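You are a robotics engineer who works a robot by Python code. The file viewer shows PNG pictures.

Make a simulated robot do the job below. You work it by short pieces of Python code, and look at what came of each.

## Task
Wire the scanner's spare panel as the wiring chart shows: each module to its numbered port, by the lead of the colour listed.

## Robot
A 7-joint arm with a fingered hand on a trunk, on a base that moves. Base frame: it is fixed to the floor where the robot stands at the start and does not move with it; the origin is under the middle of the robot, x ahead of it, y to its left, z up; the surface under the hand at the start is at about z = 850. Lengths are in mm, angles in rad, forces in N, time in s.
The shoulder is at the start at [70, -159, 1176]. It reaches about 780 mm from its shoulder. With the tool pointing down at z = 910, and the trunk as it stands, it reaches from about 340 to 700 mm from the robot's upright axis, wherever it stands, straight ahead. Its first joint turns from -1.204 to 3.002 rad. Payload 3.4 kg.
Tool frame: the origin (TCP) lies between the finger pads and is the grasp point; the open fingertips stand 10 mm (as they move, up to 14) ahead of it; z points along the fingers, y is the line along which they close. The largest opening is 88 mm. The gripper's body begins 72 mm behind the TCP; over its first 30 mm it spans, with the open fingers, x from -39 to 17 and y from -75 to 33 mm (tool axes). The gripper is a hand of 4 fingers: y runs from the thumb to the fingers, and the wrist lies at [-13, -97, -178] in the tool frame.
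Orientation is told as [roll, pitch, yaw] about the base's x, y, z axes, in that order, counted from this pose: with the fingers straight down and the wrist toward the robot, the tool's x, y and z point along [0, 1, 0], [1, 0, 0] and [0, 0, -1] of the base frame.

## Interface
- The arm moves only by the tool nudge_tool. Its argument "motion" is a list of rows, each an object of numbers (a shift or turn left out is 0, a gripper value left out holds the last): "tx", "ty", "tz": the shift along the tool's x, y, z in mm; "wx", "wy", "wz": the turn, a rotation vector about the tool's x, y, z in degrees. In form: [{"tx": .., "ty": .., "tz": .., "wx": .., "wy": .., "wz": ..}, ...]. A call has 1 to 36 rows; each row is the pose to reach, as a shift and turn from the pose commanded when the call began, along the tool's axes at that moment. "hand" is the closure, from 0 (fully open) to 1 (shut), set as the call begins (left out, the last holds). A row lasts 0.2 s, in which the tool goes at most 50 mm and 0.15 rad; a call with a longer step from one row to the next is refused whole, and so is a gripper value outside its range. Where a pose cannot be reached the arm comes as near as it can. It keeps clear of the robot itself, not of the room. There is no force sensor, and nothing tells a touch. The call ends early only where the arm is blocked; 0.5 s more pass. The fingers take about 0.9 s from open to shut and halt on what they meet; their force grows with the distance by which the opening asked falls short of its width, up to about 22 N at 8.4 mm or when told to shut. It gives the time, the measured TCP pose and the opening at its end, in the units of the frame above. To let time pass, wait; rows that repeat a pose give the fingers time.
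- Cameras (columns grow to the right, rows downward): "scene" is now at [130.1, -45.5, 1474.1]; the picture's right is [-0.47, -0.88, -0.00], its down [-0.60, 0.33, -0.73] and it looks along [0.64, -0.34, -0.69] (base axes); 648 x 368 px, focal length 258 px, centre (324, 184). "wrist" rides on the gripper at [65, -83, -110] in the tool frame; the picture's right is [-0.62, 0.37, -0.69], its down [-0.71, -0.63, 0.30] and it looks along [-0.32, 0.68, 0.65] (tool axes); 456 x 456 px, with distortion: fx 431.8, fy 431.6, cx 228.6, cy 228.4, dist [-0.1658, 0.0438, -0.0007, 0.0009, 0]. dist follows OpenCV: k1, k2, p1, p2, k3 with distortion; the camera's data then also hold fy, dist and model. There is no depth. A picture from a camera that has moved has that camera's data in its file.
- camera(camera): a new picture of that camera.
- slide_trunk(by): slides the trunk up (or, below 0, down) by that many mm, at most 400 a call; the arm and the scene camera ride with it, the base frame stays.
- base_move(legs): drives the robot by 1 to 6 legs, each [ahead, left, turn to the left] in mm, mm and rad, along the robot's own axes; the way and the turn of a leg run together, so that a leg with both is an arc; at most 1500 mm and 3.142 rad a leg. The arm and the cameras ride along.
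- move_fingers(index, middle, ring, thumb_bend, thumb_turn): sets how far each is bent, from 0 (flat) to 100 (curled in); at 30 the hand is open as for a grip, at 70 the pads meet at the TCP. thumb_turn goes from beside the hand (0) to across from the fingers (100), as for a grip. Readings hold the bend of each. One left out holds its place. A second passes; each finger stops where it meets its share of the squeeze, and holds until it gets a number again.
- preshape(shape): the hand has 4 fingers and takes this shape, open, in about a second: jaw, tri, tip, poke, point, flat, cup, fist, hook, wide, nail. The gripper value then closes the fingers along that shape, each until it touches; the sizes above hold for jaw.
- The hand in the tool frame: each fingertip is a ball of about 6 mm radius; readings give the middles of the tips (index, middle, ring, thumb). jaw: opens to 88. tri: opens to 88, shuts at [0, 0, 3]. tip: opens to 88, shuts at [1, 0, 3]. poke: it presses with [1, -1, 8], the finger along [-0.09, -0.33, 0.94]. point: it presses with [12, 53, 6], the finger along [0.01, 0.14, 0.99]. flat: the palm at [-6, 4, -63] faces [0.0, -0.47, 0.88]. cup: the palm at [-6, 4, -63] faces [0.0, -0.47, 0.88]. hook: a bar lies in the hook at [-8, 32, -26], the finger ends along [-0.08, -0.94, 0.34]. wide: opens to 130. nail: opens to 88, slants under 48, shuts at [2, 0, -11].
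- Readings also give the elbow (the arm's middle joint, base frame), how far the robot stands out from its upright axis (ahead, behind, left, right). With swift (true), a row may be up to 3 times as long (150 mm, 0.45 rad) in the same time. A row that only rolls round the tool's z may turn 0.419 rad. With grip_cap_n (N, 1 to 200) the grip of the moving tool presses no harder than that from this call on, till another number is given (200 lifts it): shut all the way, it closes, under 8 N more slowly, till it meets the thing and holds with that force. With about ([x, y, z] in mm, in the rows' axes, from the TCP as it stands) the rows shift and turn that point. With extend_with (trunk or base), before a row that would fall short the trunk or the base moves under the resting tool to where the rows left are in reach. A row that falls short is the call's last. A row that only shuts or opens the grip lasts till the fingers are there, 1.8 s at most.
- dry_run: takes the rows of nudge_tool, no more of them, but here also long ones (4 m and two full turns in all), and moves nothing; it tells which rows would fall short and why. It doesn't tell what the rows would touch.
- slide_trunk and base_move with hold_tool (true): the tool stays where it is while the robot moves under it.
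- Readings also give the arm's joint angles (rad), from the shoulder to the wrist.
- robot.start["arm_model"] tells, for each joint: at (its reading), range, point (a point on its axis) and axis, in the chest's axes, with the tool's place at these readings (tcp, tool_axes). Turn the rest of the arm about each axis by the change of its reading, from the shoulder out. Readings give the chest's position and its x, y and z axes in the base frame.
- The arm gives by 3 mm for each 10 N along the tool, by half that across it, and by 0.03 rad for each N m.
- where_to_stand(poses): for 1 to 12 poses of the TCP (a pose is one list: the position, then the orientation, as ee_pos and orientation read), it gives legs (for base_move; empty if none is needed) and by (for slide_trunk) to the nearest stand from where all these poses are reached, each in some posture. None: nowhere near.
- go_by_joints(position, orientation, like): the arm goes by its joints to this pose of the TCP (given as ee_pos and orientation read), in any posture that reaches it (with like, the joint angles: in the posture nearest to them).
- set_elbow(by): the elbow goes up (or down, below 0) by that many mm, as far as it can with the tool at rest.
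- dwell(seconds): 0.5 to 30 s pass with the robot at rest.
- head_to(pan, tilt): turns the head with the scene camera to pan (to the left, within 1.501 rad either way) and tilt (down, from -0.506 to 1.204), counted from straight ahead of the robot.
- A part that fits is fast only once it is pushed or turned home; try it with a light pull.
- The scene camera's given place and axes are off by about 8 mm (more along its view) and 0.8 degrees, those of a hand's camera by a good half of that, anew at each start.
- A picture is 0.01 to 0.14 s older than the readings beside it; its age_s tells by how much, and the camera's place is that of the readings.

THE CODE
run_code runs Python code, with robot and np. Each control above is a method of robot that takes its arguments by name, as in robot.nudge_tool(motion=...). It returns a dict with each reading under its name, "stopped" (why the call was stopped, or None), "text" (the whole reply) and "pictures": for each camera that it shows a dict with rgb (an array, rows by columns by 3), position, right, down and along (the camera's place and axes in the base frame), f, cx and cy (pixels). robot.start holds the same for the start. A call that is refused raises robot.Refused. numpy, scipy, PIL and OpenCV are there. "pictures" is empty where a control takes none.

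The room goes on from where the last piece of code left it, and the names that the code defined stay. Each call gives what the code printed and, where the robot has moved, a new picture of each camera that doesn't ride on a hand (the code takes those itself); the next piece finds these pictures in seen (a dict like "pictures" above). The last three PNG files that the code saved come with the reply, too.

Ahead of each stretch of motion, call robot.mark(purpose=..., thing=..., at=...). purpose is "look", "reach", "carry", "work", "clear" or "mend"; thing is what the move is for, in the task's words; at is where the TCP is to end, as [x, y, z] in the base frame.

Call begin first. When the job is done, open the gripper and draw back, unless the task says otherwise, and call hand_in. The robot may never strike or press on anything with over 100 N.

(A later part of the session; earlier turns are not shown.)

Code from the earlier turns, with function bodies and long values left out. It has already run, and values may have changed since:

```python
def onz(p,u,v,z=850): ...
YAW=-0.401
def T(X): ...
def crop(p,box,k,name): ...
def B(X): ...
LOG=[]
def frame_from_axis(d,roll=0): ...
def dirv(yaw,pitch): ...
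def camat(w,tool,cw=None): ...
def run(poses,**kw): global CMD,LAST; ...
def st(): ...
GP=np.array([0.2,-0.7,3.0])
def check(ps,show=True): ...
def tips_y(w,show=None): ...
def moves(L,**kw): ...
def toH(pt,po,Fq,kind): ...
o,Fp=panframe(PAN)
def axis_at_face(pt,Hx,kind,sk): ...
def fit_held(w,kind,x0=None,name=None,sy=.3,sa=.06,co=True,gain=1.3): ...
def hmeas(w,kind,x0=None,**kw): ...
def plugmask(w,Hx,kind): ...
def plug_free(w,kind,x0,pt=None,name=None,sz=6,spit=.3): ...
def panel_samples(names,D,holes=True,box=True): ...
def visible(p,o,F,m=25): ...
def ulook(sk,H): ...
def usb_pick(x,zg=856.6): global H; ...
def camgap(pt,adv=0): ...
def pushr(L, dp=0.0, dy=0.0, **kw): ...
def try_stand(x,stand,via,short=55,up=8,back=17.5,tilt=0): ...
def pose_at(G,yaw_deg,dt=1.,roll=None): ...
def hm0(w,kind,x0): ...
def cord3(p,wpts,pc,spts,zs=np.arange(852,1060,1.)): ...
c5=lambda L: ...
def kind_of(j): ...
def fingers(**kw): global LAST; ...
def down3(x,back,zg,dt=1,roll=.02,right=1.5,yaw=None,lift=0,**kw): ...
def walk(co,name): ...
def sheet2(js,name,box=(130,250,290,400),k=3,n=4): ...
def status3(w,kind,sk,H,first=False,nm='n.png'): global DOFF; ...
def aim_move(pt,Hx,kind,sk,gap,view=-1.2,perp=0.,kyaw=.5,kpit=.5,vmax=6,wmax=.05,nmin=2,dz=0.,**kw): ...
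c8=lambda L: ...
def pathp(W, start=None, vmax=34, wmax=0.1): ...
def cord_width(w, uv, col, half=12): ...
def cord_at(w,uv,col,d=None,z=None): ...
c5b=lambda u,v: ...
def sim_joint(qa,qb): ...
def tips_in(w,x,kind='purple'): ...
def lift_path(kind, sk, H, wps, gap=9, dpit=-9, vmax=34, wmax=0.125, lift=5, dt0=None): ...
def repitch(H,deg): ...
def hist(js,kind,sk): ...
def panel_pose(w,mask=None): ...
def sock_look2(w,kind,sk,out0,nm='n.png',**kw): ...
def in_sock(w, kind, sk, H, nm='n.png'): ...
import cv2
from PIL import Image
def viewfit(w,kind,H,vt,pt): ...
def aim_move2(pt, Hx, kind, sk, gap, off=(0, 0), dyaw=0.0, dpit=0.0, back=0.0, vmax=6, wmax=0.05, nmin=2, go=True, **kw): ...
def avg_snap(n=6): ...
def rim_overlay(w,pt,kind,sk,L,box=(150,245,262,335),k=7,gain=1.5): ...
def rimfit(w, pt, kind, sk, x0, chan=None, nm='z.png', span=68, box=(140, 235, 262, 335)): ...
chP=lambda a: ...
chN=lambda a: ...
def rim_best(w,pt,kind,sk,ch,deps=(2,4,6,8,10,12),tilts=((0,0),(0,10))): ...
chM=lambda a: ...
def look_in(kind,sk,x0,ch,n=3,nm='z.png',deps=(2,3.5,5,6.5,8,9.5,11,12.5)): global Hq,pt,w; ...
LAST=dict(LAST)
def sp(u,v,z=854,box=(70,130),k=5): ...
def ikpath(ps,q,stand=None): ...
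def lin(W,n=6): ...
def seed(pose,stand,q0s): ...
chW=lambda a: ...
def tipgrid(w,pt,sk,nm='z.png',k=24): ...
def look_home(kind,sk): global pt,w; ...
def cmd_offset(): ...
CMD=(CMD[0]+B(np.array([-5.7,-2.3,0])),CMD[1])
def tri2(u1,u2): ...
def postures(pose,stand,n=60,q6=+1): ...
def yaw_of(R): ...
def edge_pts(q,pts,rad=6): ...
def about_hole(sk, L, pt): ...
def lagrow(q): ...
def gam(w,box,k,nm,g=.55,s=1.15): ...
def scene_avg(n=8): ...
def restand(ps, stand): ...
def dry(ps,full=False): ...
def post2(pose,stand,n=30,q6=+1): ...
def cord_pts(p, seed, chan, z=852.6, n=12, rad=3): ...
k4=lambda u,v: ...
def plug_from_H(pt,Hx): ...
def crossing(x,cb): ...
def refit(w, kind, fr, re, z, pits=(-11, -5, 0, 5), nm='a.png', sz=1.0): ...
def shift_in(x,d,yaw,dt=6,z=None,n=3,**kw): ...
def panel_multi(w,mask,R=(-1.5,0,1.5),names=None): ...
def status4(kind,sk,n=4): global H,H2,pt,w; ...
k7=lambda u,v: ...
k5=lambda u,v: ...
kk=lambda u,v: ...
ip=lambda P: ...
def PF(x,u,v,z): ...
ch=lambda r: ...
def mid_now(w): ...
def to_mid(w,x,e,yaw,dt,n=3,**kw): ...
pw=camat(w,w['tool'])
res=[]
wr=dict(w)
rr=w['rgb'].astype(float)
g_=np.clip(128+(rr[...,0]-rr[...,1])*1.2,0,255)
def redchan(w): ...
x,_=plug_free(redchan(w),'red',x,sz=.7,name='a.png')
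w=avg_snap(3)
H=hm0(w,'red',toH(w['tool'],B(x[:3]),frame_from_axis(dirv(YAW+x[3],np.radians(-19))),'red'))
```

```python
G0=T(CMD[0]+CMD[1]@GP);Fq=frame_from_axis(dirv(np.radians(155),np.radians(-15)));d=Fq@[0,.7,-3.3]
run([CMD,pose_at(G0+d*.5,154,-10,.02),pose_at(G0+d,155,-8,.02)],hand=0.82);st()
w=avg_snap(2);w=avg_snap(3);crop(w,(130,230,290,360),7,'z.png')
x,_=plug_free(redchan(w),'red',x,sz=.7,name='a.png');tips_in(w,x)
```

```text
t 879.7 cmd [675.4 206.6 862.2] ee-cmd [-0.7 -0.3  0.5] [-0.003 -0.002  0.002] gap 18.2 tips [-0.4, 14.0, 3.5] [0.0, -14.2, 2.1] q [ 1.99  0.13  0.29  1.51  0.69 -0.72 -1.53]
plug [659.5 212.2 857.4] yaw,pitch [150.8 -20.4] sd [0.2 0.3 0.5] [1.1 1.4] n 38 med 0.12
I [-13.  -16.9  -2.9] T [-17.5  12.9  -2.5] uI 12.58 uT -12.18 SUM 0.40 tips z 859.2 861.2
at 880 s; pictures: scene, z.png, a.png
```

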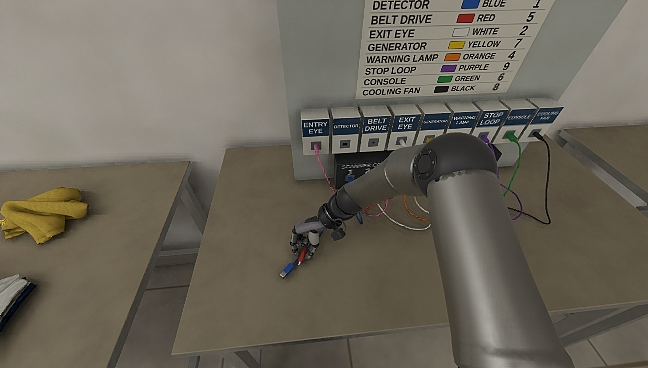

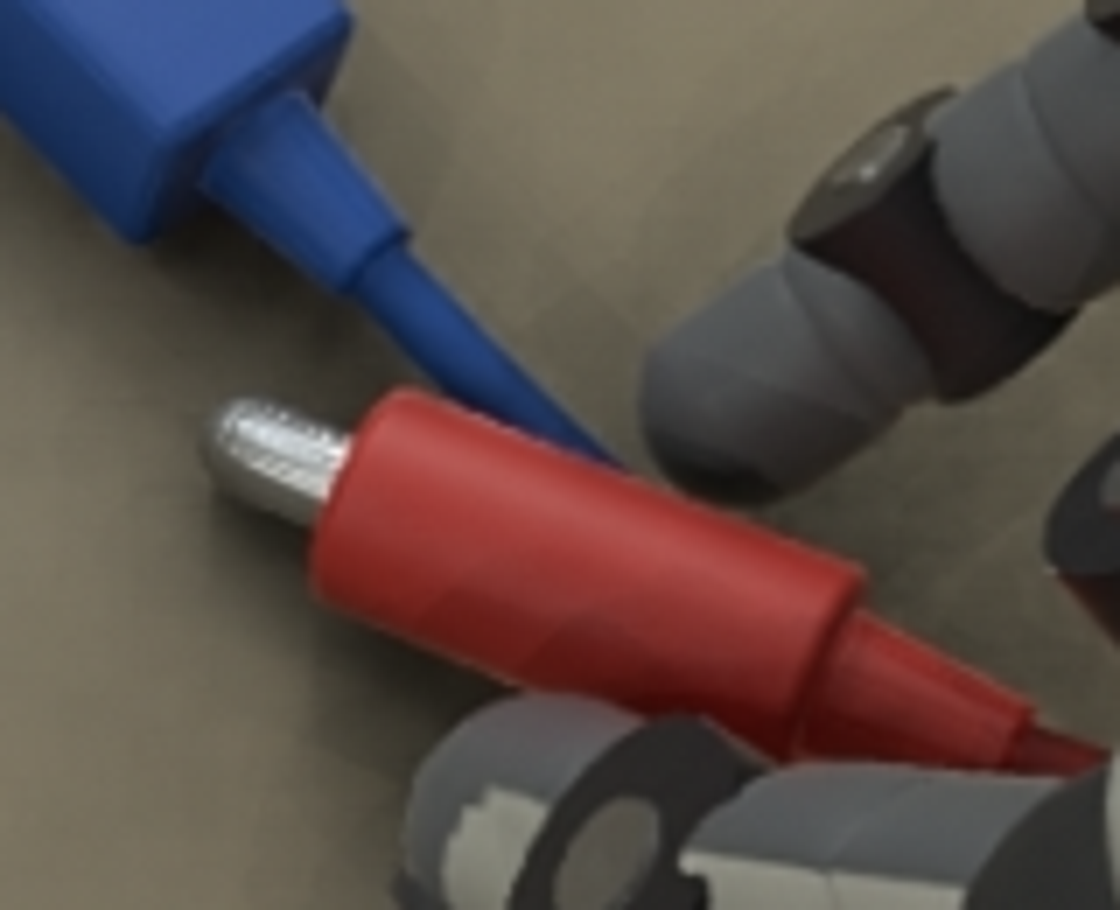

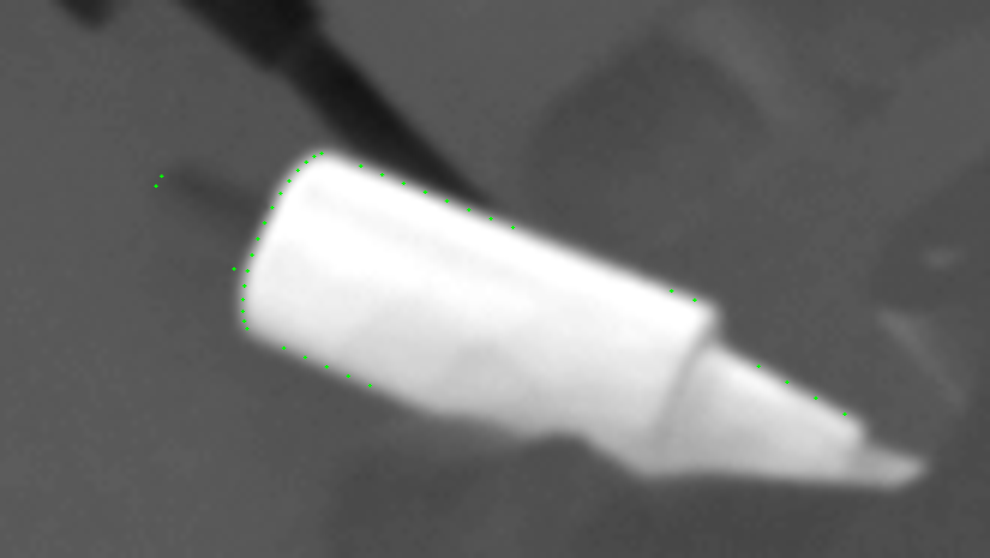

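```python
shift_in(x,(-1.7,0,0),154.5,dt=-8,n=1)
run([CMD]*2,hand=0.945);st()
w=avg_snap(3);H=hm0(w,'red',toH(w['tool'],B(x[:3]),frame_from_axis(dirv(YAW+np.radians(154),np.radians(-16))),'red'));fit_held(w,'red',H,name='a.png',co=False);H_=hm0(redchan(w),'red',H);crop(w,(130,230,290,360),7,'z.png')
```

```text
G [675.2 205.8 859.7]
t 881.8 cmd [676.9 205.8 862.2] ee-cmd [-0.5 -0.2  1.6] [-0.004  0.003  0.002] gap 8.2 tips [1.4, 7.4, 2.7] [0.6, -11.1, 2.0] q [ 1.99  0.14  0.29  1.5   0.7  -0.72 -1.53]
t 881.8 SUM 0.05 diff 16.54 span 20.3 mid [-18.6  -0.2  -0.2] ang [-3.6  7.5] I [0.6 9.3 3.6] T [ -0.4 -10.9   1.6]
held [14.04 -2.21 14.84] yaw,pitch(,roll) [-3.7  7.3] mid in plug [-18.6  -0.2  -0.3] span 20.3 n 45 med 0.28
t 881.8 SUM -0.20 diff 16.89 span 20.7 mid [-19.    0.1   0. ] ang [-5.   6.3] I [0.4 9.5 3.4] T [ -0.5 -11.2   1.5]
at 882 s; pictures: scene, a.png, z.png
```

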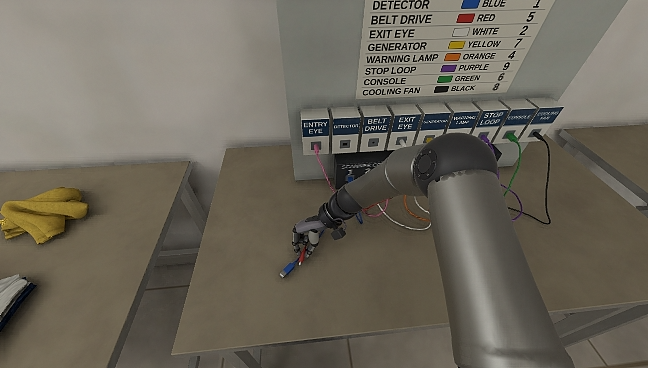

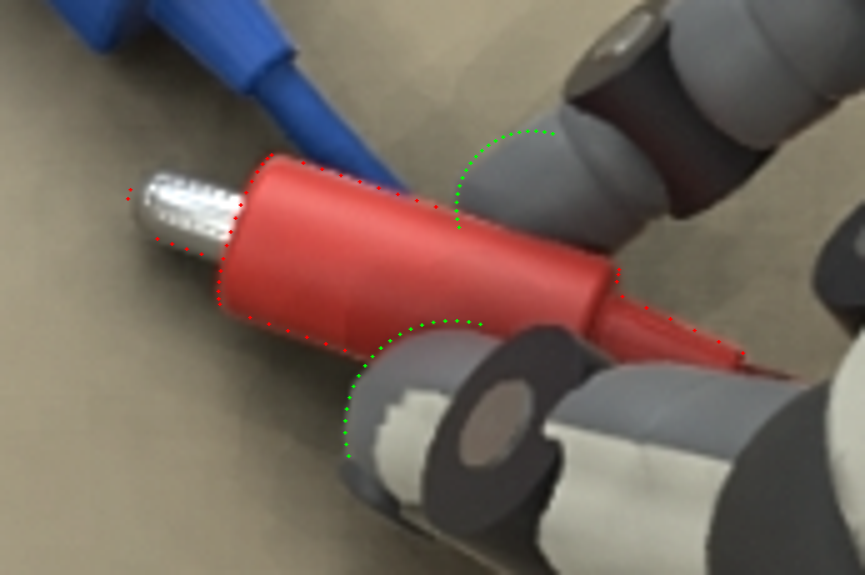

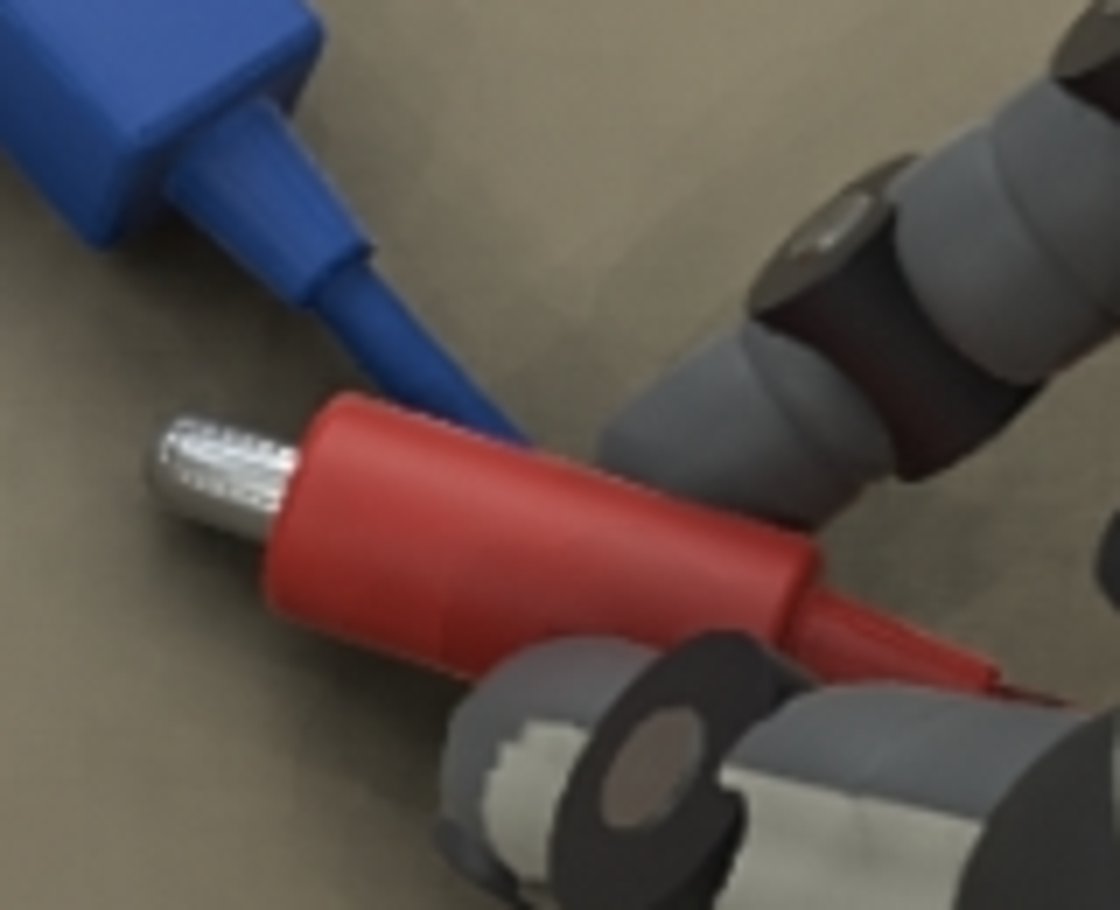

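```python
w=avg_snap(8)
wo=[q for q in LOG if 'r' in q and abs(q['r']['t']-805.3)<.2][-1];wk=[q for q in LOG if 'r' in q and abs(q['r']['t']-846.5)<.2][-1]
im=Image.new('RGB',(1440,1300))
for j,q in enumerate([w,wo,wk,[q for q in LOG if 'r' in q and abs(q['r']['t']-871.8)<.2][-1]]):
    t=np.array(gam(q,(180,275,260,347),9,None,g=.7,s=1.3));sh_=[];a,b=tips_y(q,sh_)
    for s_ in sh_:
        for u,v in s_[0]:cv2.circle(t,(int((u-180+.5)*9),int((v-275+.5)*9)),2,(0,255,0),-1)
    im.paste(Image.fromarray(t),(720*(j%2),650*(j//2)))
im.save('a.png')
```

```text
at 882 s; pictures: a.png
```

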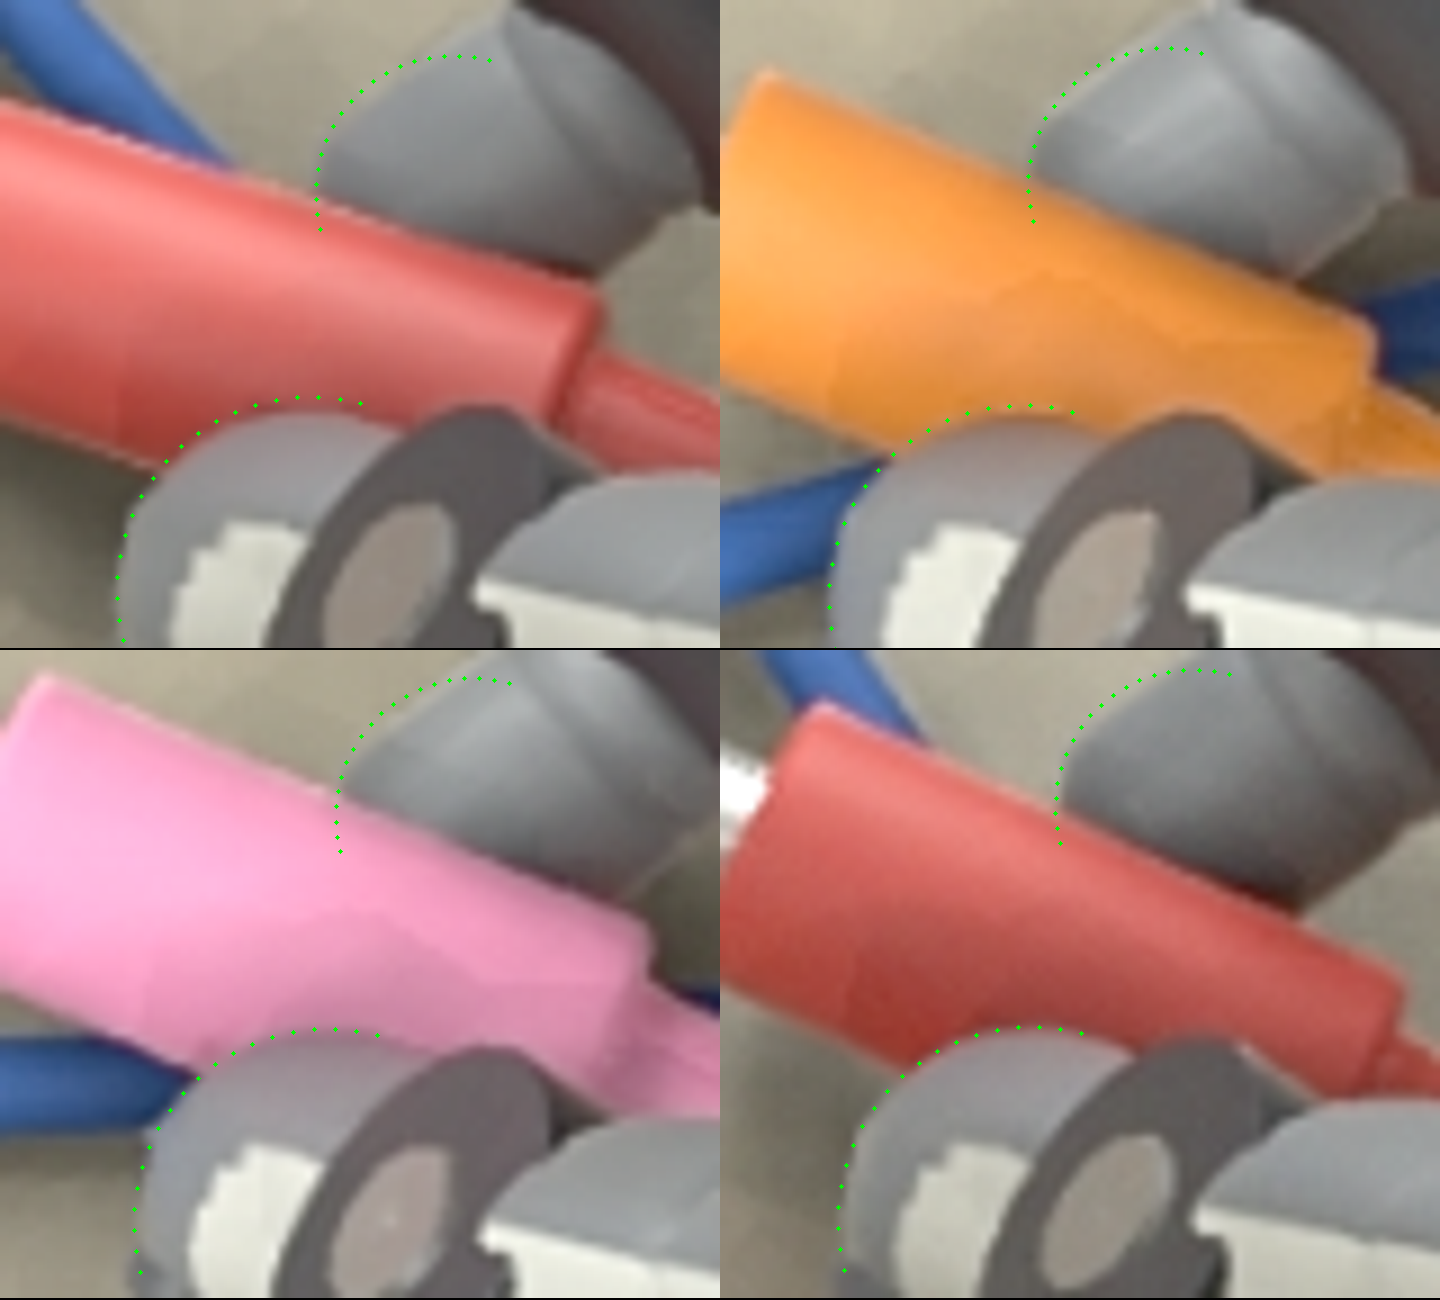

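```python
ps,Hc=lift_path('red','m3',H,[(668,196,884,132),(672,165,900,92),(712,100,950,56),(762,32,1008,24),(812,-2,1034,5)],gap=11,dpit=-11,wmax=.135,vmax=36)
ext=[(ps[-1][0]+Fp@[30,3,0],ps[-1][1])]
ok=check(ps+ext);Q,m,e=ikpath(ps+ext,np.array(LAST['joint angles']));print(Q[::3].round(2),m,e)
```

```text
end [ 867.2   -7.9 1032.9] yaw -2.0 dt -3.6
25 rows; every row is in reach | model end q [ 1.76  0.47  1.31  1.15  1.    1.55 -0.65] margin 0.26
[[ 2.    0.15  0.29  1.51  0.69 -0.72 -1.53]
 [ 2.1   0.29  0.33  1.76  0.86 -0.44 -1.54]
 [ 2.    0.71  0.65  2.    1.01  0.14 -1.68]
 [ 1.72  0.97  1.03  2.18  0.66  0.65 -1.29]
 [ 1.72  1.02  1.12  2.25  0.62  0.98 -0.99]
 [ 1.78  1.01  1.2   2.21  0.75  1.27 -0.78]
 [ 1.84  0.92  1.27  2.03  0.9   1.52 -0.62]
 [ 1.82  0.68  1.3   1.57  1.    1.66 -0.51]
 [ 1.76  0.47  1.31  1.15  1.    1.55 -0.65]] [0.84 0.55 1.26 0.26 1.85 0.35 1.32] 0.0
at 882 s; pictures: scene
```

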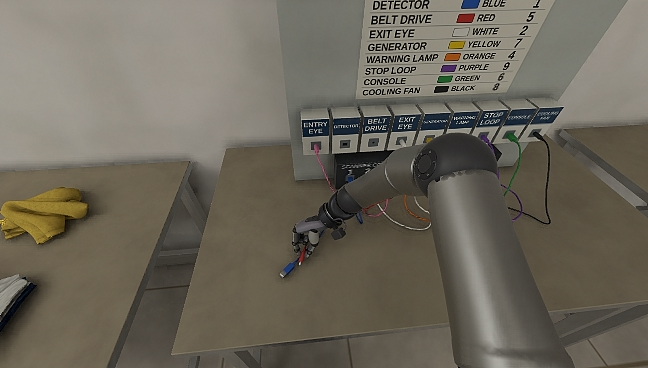

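```python
robot.mark(purpose='carry',thing='red lead plug to BELT DRIVE',at=ps[-1][0].tolist())
run(ps);st();w=avg_snap(3);crop(w,(0,0,456,456),2,'a.png')
H,pt,est,H2=status3(w,'red','m3',Hc,first=True)
```

```text
t 887.4 cmd [ 865.4   -8.6 1035.4] ee-cmd [-0.9  0.7  1.2] [ 0.004  0.001 -0.001] gap 5.4 tips [1.6, 9.5, 4.6] [-0.6, -11.1, 2.9] q [ 1.82  0.56  1.26  1.36  1.04  1.6  -0.55]
t 887.4 SUM -0.20 span 21.2 back 19.6 Iy 8.9 Ty -12.3 | lag [-0.4  0.1  0.9] panel (241, 0.08)
  held: depth -11.8 view -8.19 perp -4.13 [ -1.8 -18.4]  fit2: depth -11.7 view -6.29 perp -4.16 [ -0.9 -17.3] rb 5.74 med 0.12 -> view -6.57 (-6.60 -6.53)
  mid vs axis [-38.7   0.8   0.8] in hand [ 0.3 15.1] cam [-33.  79. 134.]
at 887 s; pictures: scene, a.png, n.png
```

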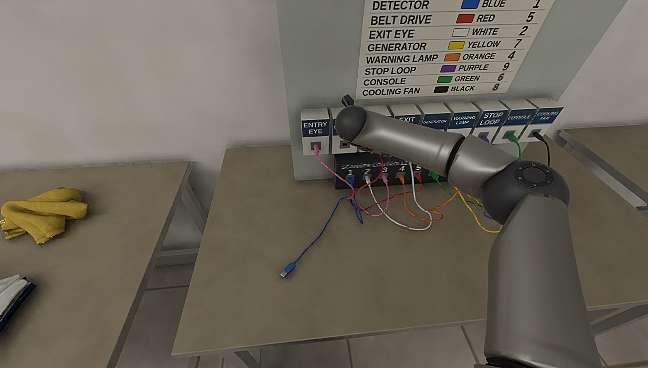

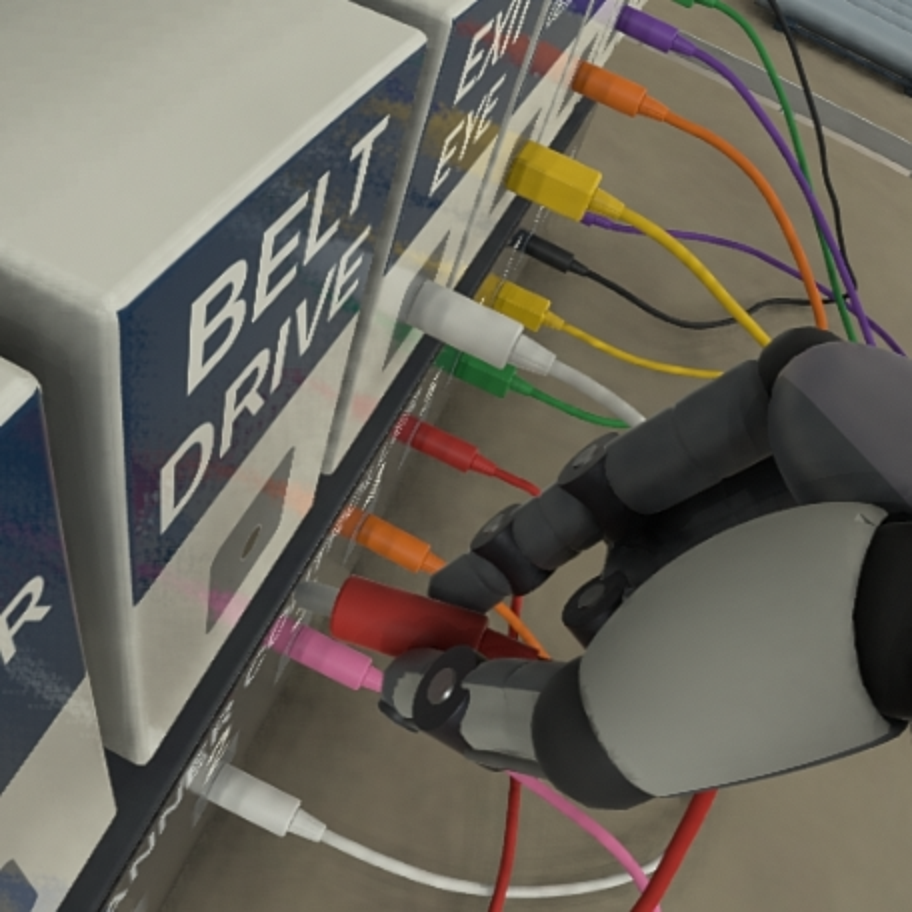

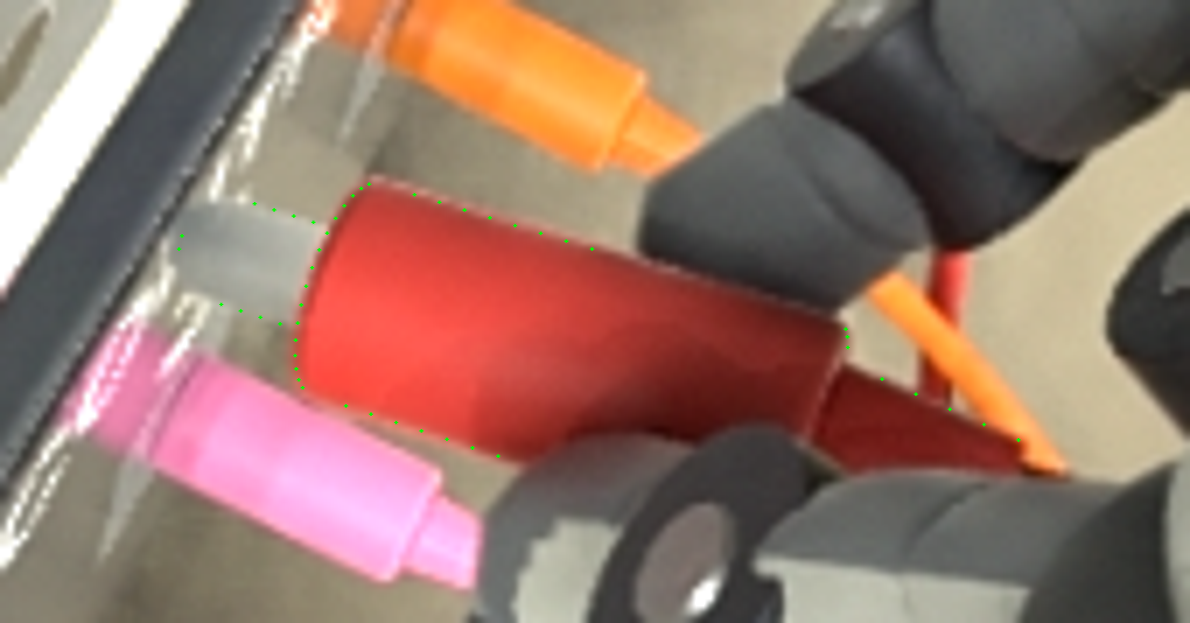

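```python
robot.mark(purpose='work',thing='red lead plug into BELT DRIVE',at=B([896,-8,1032]).tolist())
ps=aim_move2(pt,H2,'red','m3',3.0,off=(0,0),dyaw=1,dpit=15,wmax=.08,go=False)
if check(ps+[(ps[-1][0]+Fp@[24,3,0],ps[-1][1])]):
    run(ps);st();status4('red','m3');tipgrid(w,pt,'m3')
```

```text
6 rows, tip shift [ 8.7 -0.3  7.5] tcp [ 872.5   -9.5 1035.1]
7 rows; every row is in reach | model end q [ 1.78  0.58  1.22  1.39  0.82  1.45 -0.33] margin 0.43
t 889.2 cmd [ 872.5   -9.5 1035.1] ee-cmd [-0.9  0.3  1.2] [ 0.001 -0.002 -0.004] gap 6.2 tips [1.6, 9.5, 4.6] [-0.6, -11.5, 3.1] q [ 1.81  0.64  1.2   1.54  0.81  1.51 -0.28]
(271, 0.07) [0.  0.2 1. ]; (272, 0.08) [0.  0.1 1. ]; (272, 0.08) [0.  0.2 1. ]; (271, 0.08) [0.  0.1 0.9]; 
t 889.2 SUM -0.34 span 21.5 back 19.2 I [0.6 8.9 3.5] T [ -0.3 -12.5   1.6] | lag [0.  0.2 1. ]
  held: depth -3.0 view 0.37 perp -1.05 [ 2.3 -2.8]  fit2: depth -3.2 view -1.52 perp -0.92 [-0.2 -6.6] rb 6.13 med 0.10
  mid vs axis [-31.2   0.1   1.1] in hand [-3.  14.5] cam [-61.  79. 131.]
at 889 s; pictures: scene, n.png, z.png
```

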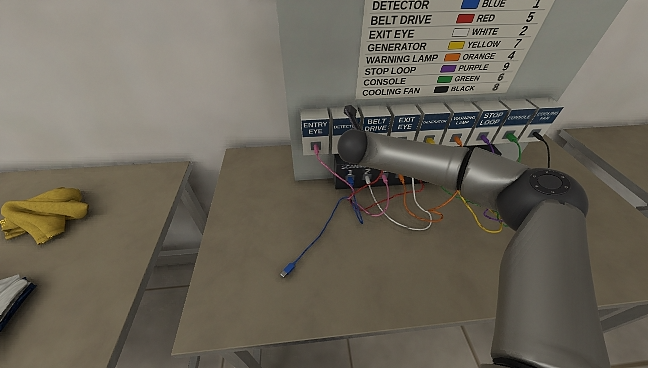

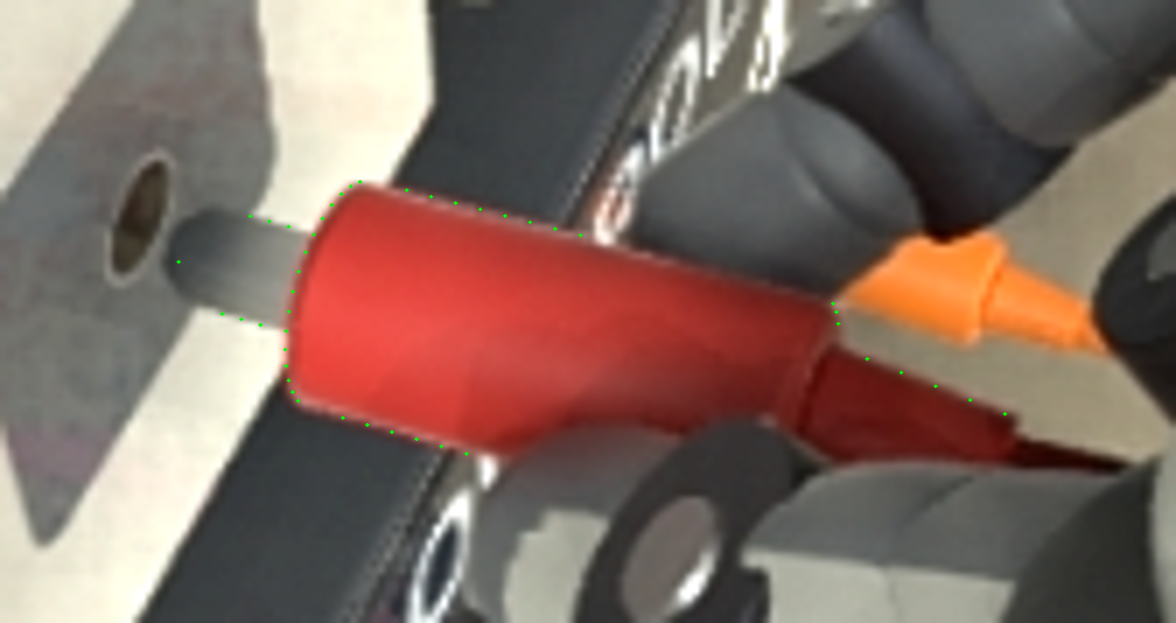

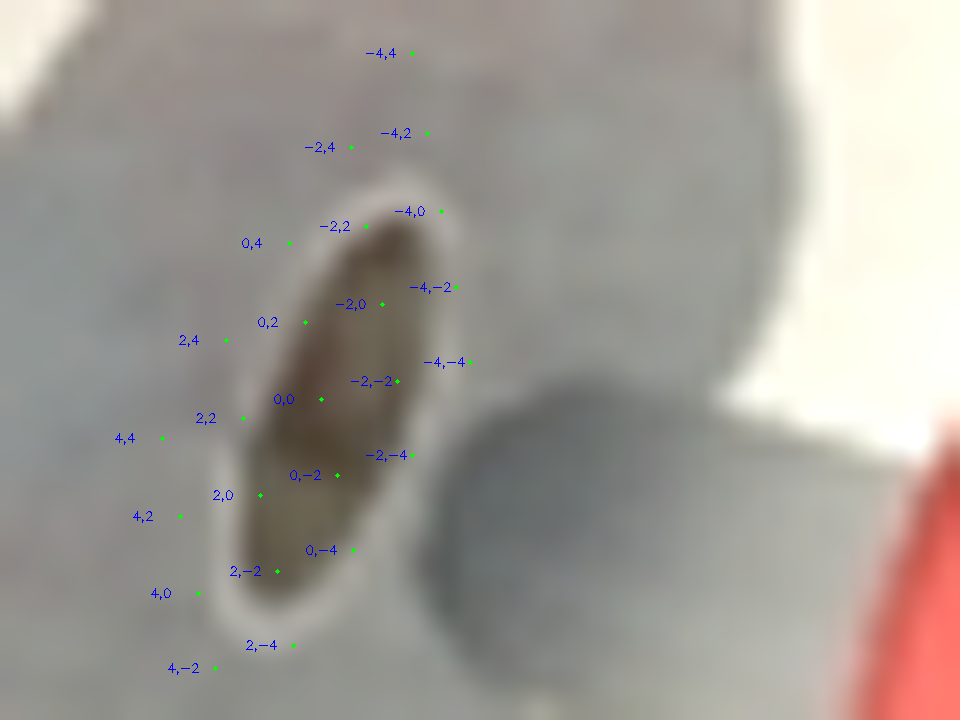

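```python
ps=aim_move2(pt,(H+H2)/2,'red','m3',1.0,off=(0,.2),dyaw=-.5,dpit=3,go=False)
c1,R1=ps[-1];ps+=[(c1+Fp@[2.2,0,0],R1),(c1+Fp@[4.8,.2,0],R1)]
run(ps);st();status4('red','m3')
```

```text
4 rows, tip shift [ 2.1 -0.5  1.2] tcp [ 874.4   -9.8 1034.7]
t 891.0 cmd [ 879.2   -9.6 1034.7] ee-cmd [-2.9  0.3  2.2] [-0.001  0.003 -0.004] gap 1.4 tips [1.6, 9.5, 4.6] [-1.5, -10.4, 2.6] q [ 1.8   0.64  1.19  1.53  0.77  1.5  -0.23]
(270, 0.07) [-1.5 -0.3  1.7]; (270, 0.07) [-1.5 -0.3  1.7]; (268, 0.07) [-1.5 -0.3  1.7]; (270, 0.08) [-1.5 -0.3  1.7]; 
t 891.0 SUM 1.01 span 19.0 back 17.7 I [1.2 8.  3.9] T [ -0.1 -11.    1.8] | lag [-1.5 -0.3  1.7]
  held: depth 1.4 view -0.80 perp -0.05 [ 0.6 -3.4]  fit2: depth 1.3 view -2.63 perp -0.04 [-1.5 -6.8] rb 6.06 med 0.11
  mid vs axis [-25.4  -0.7   1.6] in hand [-1.7 17.9] cam [-62.  79. 129.]
at 891 s; pictures: scene, n.png
```

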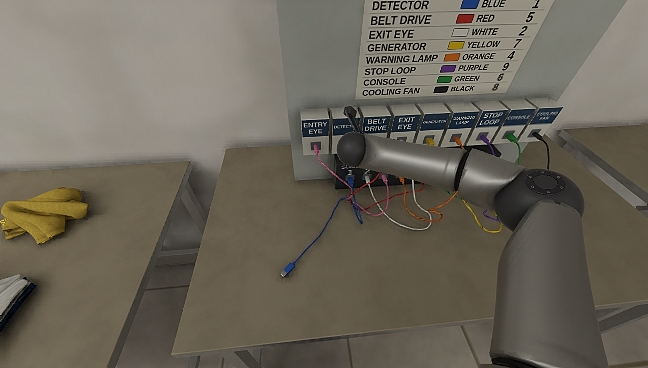

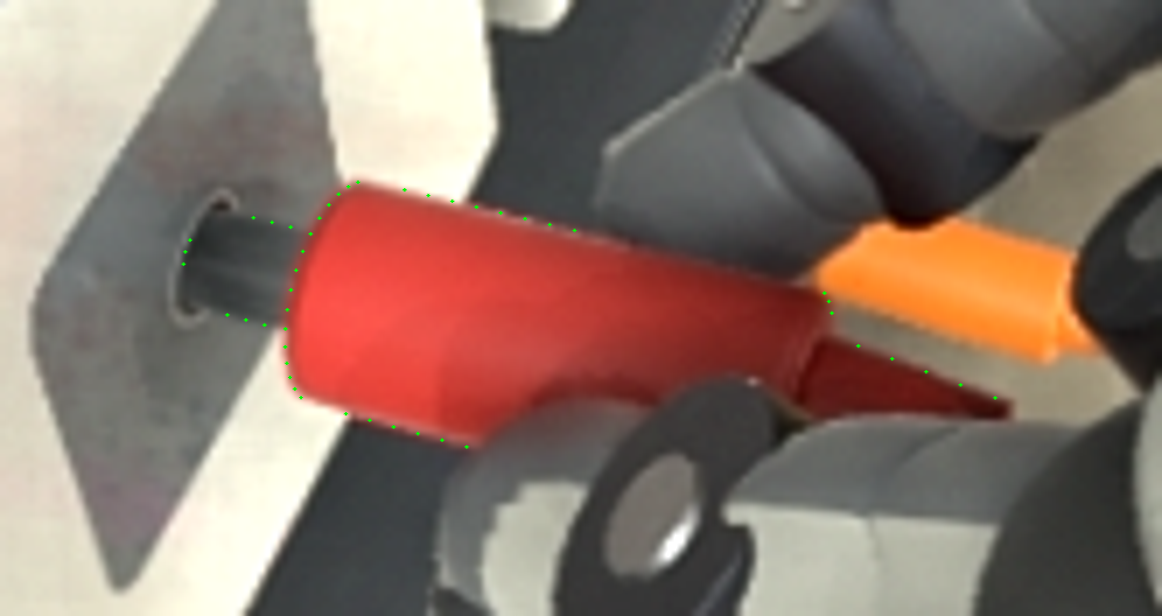

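```python
moves([(1,.4,-1.2),(3,.8,-2.2),(6,1.4,-2.8)]);st();status4('red','m3')
```

```text
t 892.0 cmd [ 885.2   -8.2 1031.9] ee-cmd [-2.2 -1.1  1.6] [-0.004  0.001 -0.003] gap 2.5 tips [1.6, 9.5, 4.6] [-1.5, -10.4, 2.6] q [ 1.79  0.61  1.19  1.5   0.77  1.48 -0.23]
(267, 0.07) [-1.2 -0.2  2. ]; (268, 0.08) [-1.2 -0.2  2. ]; (267, 0.08) [-1.2 -0.2  2. ]; (267, 0.08) [-1.2 -0.2  2. ]; 
t 892.0 SUM 1.27 span 18.8 back 14.2 I [1.2 7.9 4. ] T [ -0.3 -10.9   1.6] | lag [-1.2 -0.2  2. ]
  held: depth 4.1 view -0.43 perp -0.37 [-2.   4.5]  fit2: depth 4.0 view -3.51 perp -0.40 [-6.8 -2.8] rb 5.97 med 0.18
  mid vs axis [-19.2   0.7  -0.9] in hand [0.6 9.9] cam [-55.  81. 127.]
at 892 s; pictures: scene, n.png
```

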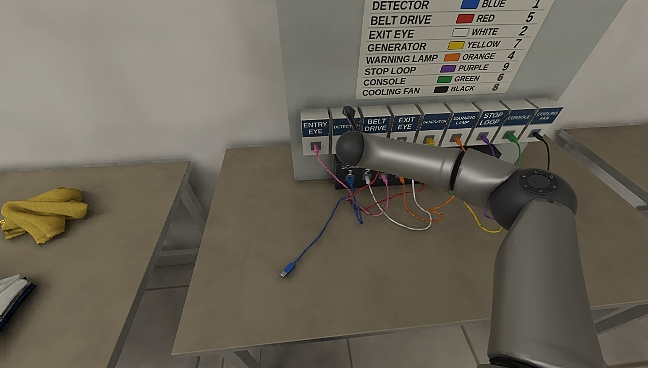

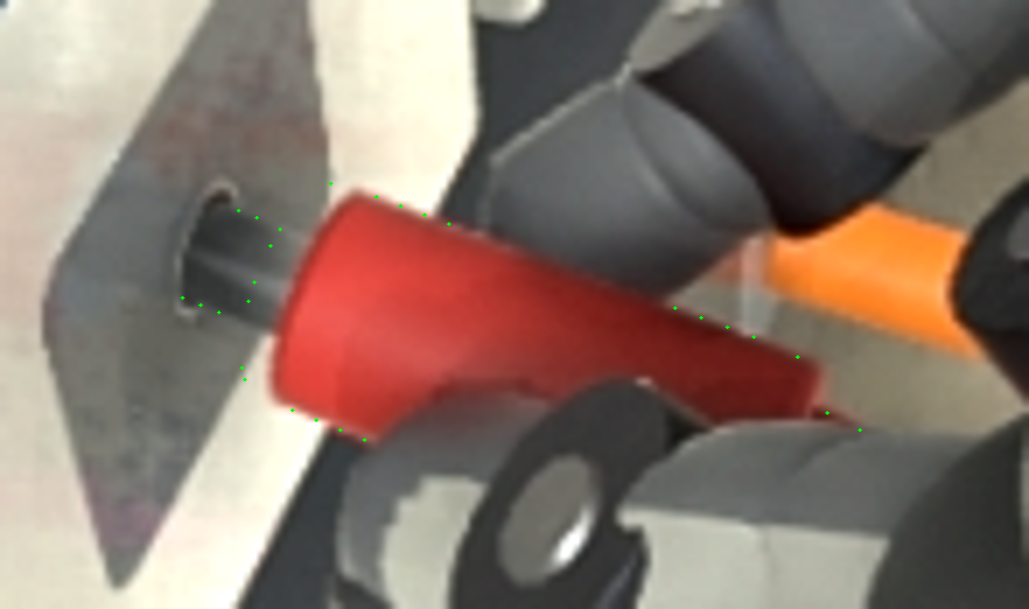

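```python
chR=lambda r:r[...,0]-r[...,1]
w=avg_snap(6);pt=panel_multi(w,plugmask(w,H,'red'));print(LAST['bend'],LAST['fingertips'])
for x0 in ([2,0,0],[2,-3,5],[3,0,-4]):xr_,ax,Hq=rimfit(w,pt,'red','m3',x0,chR,nm='z.png',box=(140,245,272,345))
x,uI,uT,e,a,b=hmeas(w,'red',Hq);print(uI,uT,e.round(1),a.round(1),b.round(1));H=x
print(axis_at_face(pt,H,'red','m3'));crop(w,(130,200,330,400),5,'a.png')
```

```text
(267, 0.07) [-1.2 -0.2  2. ]; (267, 0.07) [-1.2 -0.2  2. ]; (267, 0.07) [-1.2 -0.2  2. ]; (267, 0.08) [-1.2 -0.2  2. ]; 
[64.0, 93.0, 96.0, 68.0, 100.0] [[1.6, 9.5, 4.6], [-7.5, -2.6, -40.2], [-21.5, -5.3, -46.9], [-1.5, -10.4, 2.6]]
rim: depth 1.7 yaw -3.5 pitch 2.3 (view 0.1+-0.9) rb 5.79 n 29 20 rms 0.13 axis at pinch [-19.1   1.5  -0.9] mid in plug [-11.8  -0.8   0.1]
rim: depth 1.7 yaw -3.5 pitch 2.4 (view 0.2+-0.9) rb 5.78 n 29 20 rms 0.13 axis at pinch [-19.1   1.4  -1. ] mid in plug [-11.8  -0.7   0.1]
rim: depth 1.7 yaw -3.6 pitch 2.3 (view 0.1+-0.8) rb 5.79 n 29 20 rms 0.12 axis at pinch [-19.1   1.5  -0.9] mid in plug [-11.8  -0.8   0.1]
8.37833040761421 -7.094130104114418 [-12.2  -0.1   1. ] [1.2 7.9 4. ] [ -0.3 -10.9   1.6]
(np.float64(2.15321972980397), np.float64(-0.4180959558740296), np.float64(-0.31348786690124875), array([-2.443,  4.051]), array([-55.397,  80.716, 126.723]))
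at 892 s; pictures: z.png, a.png
```

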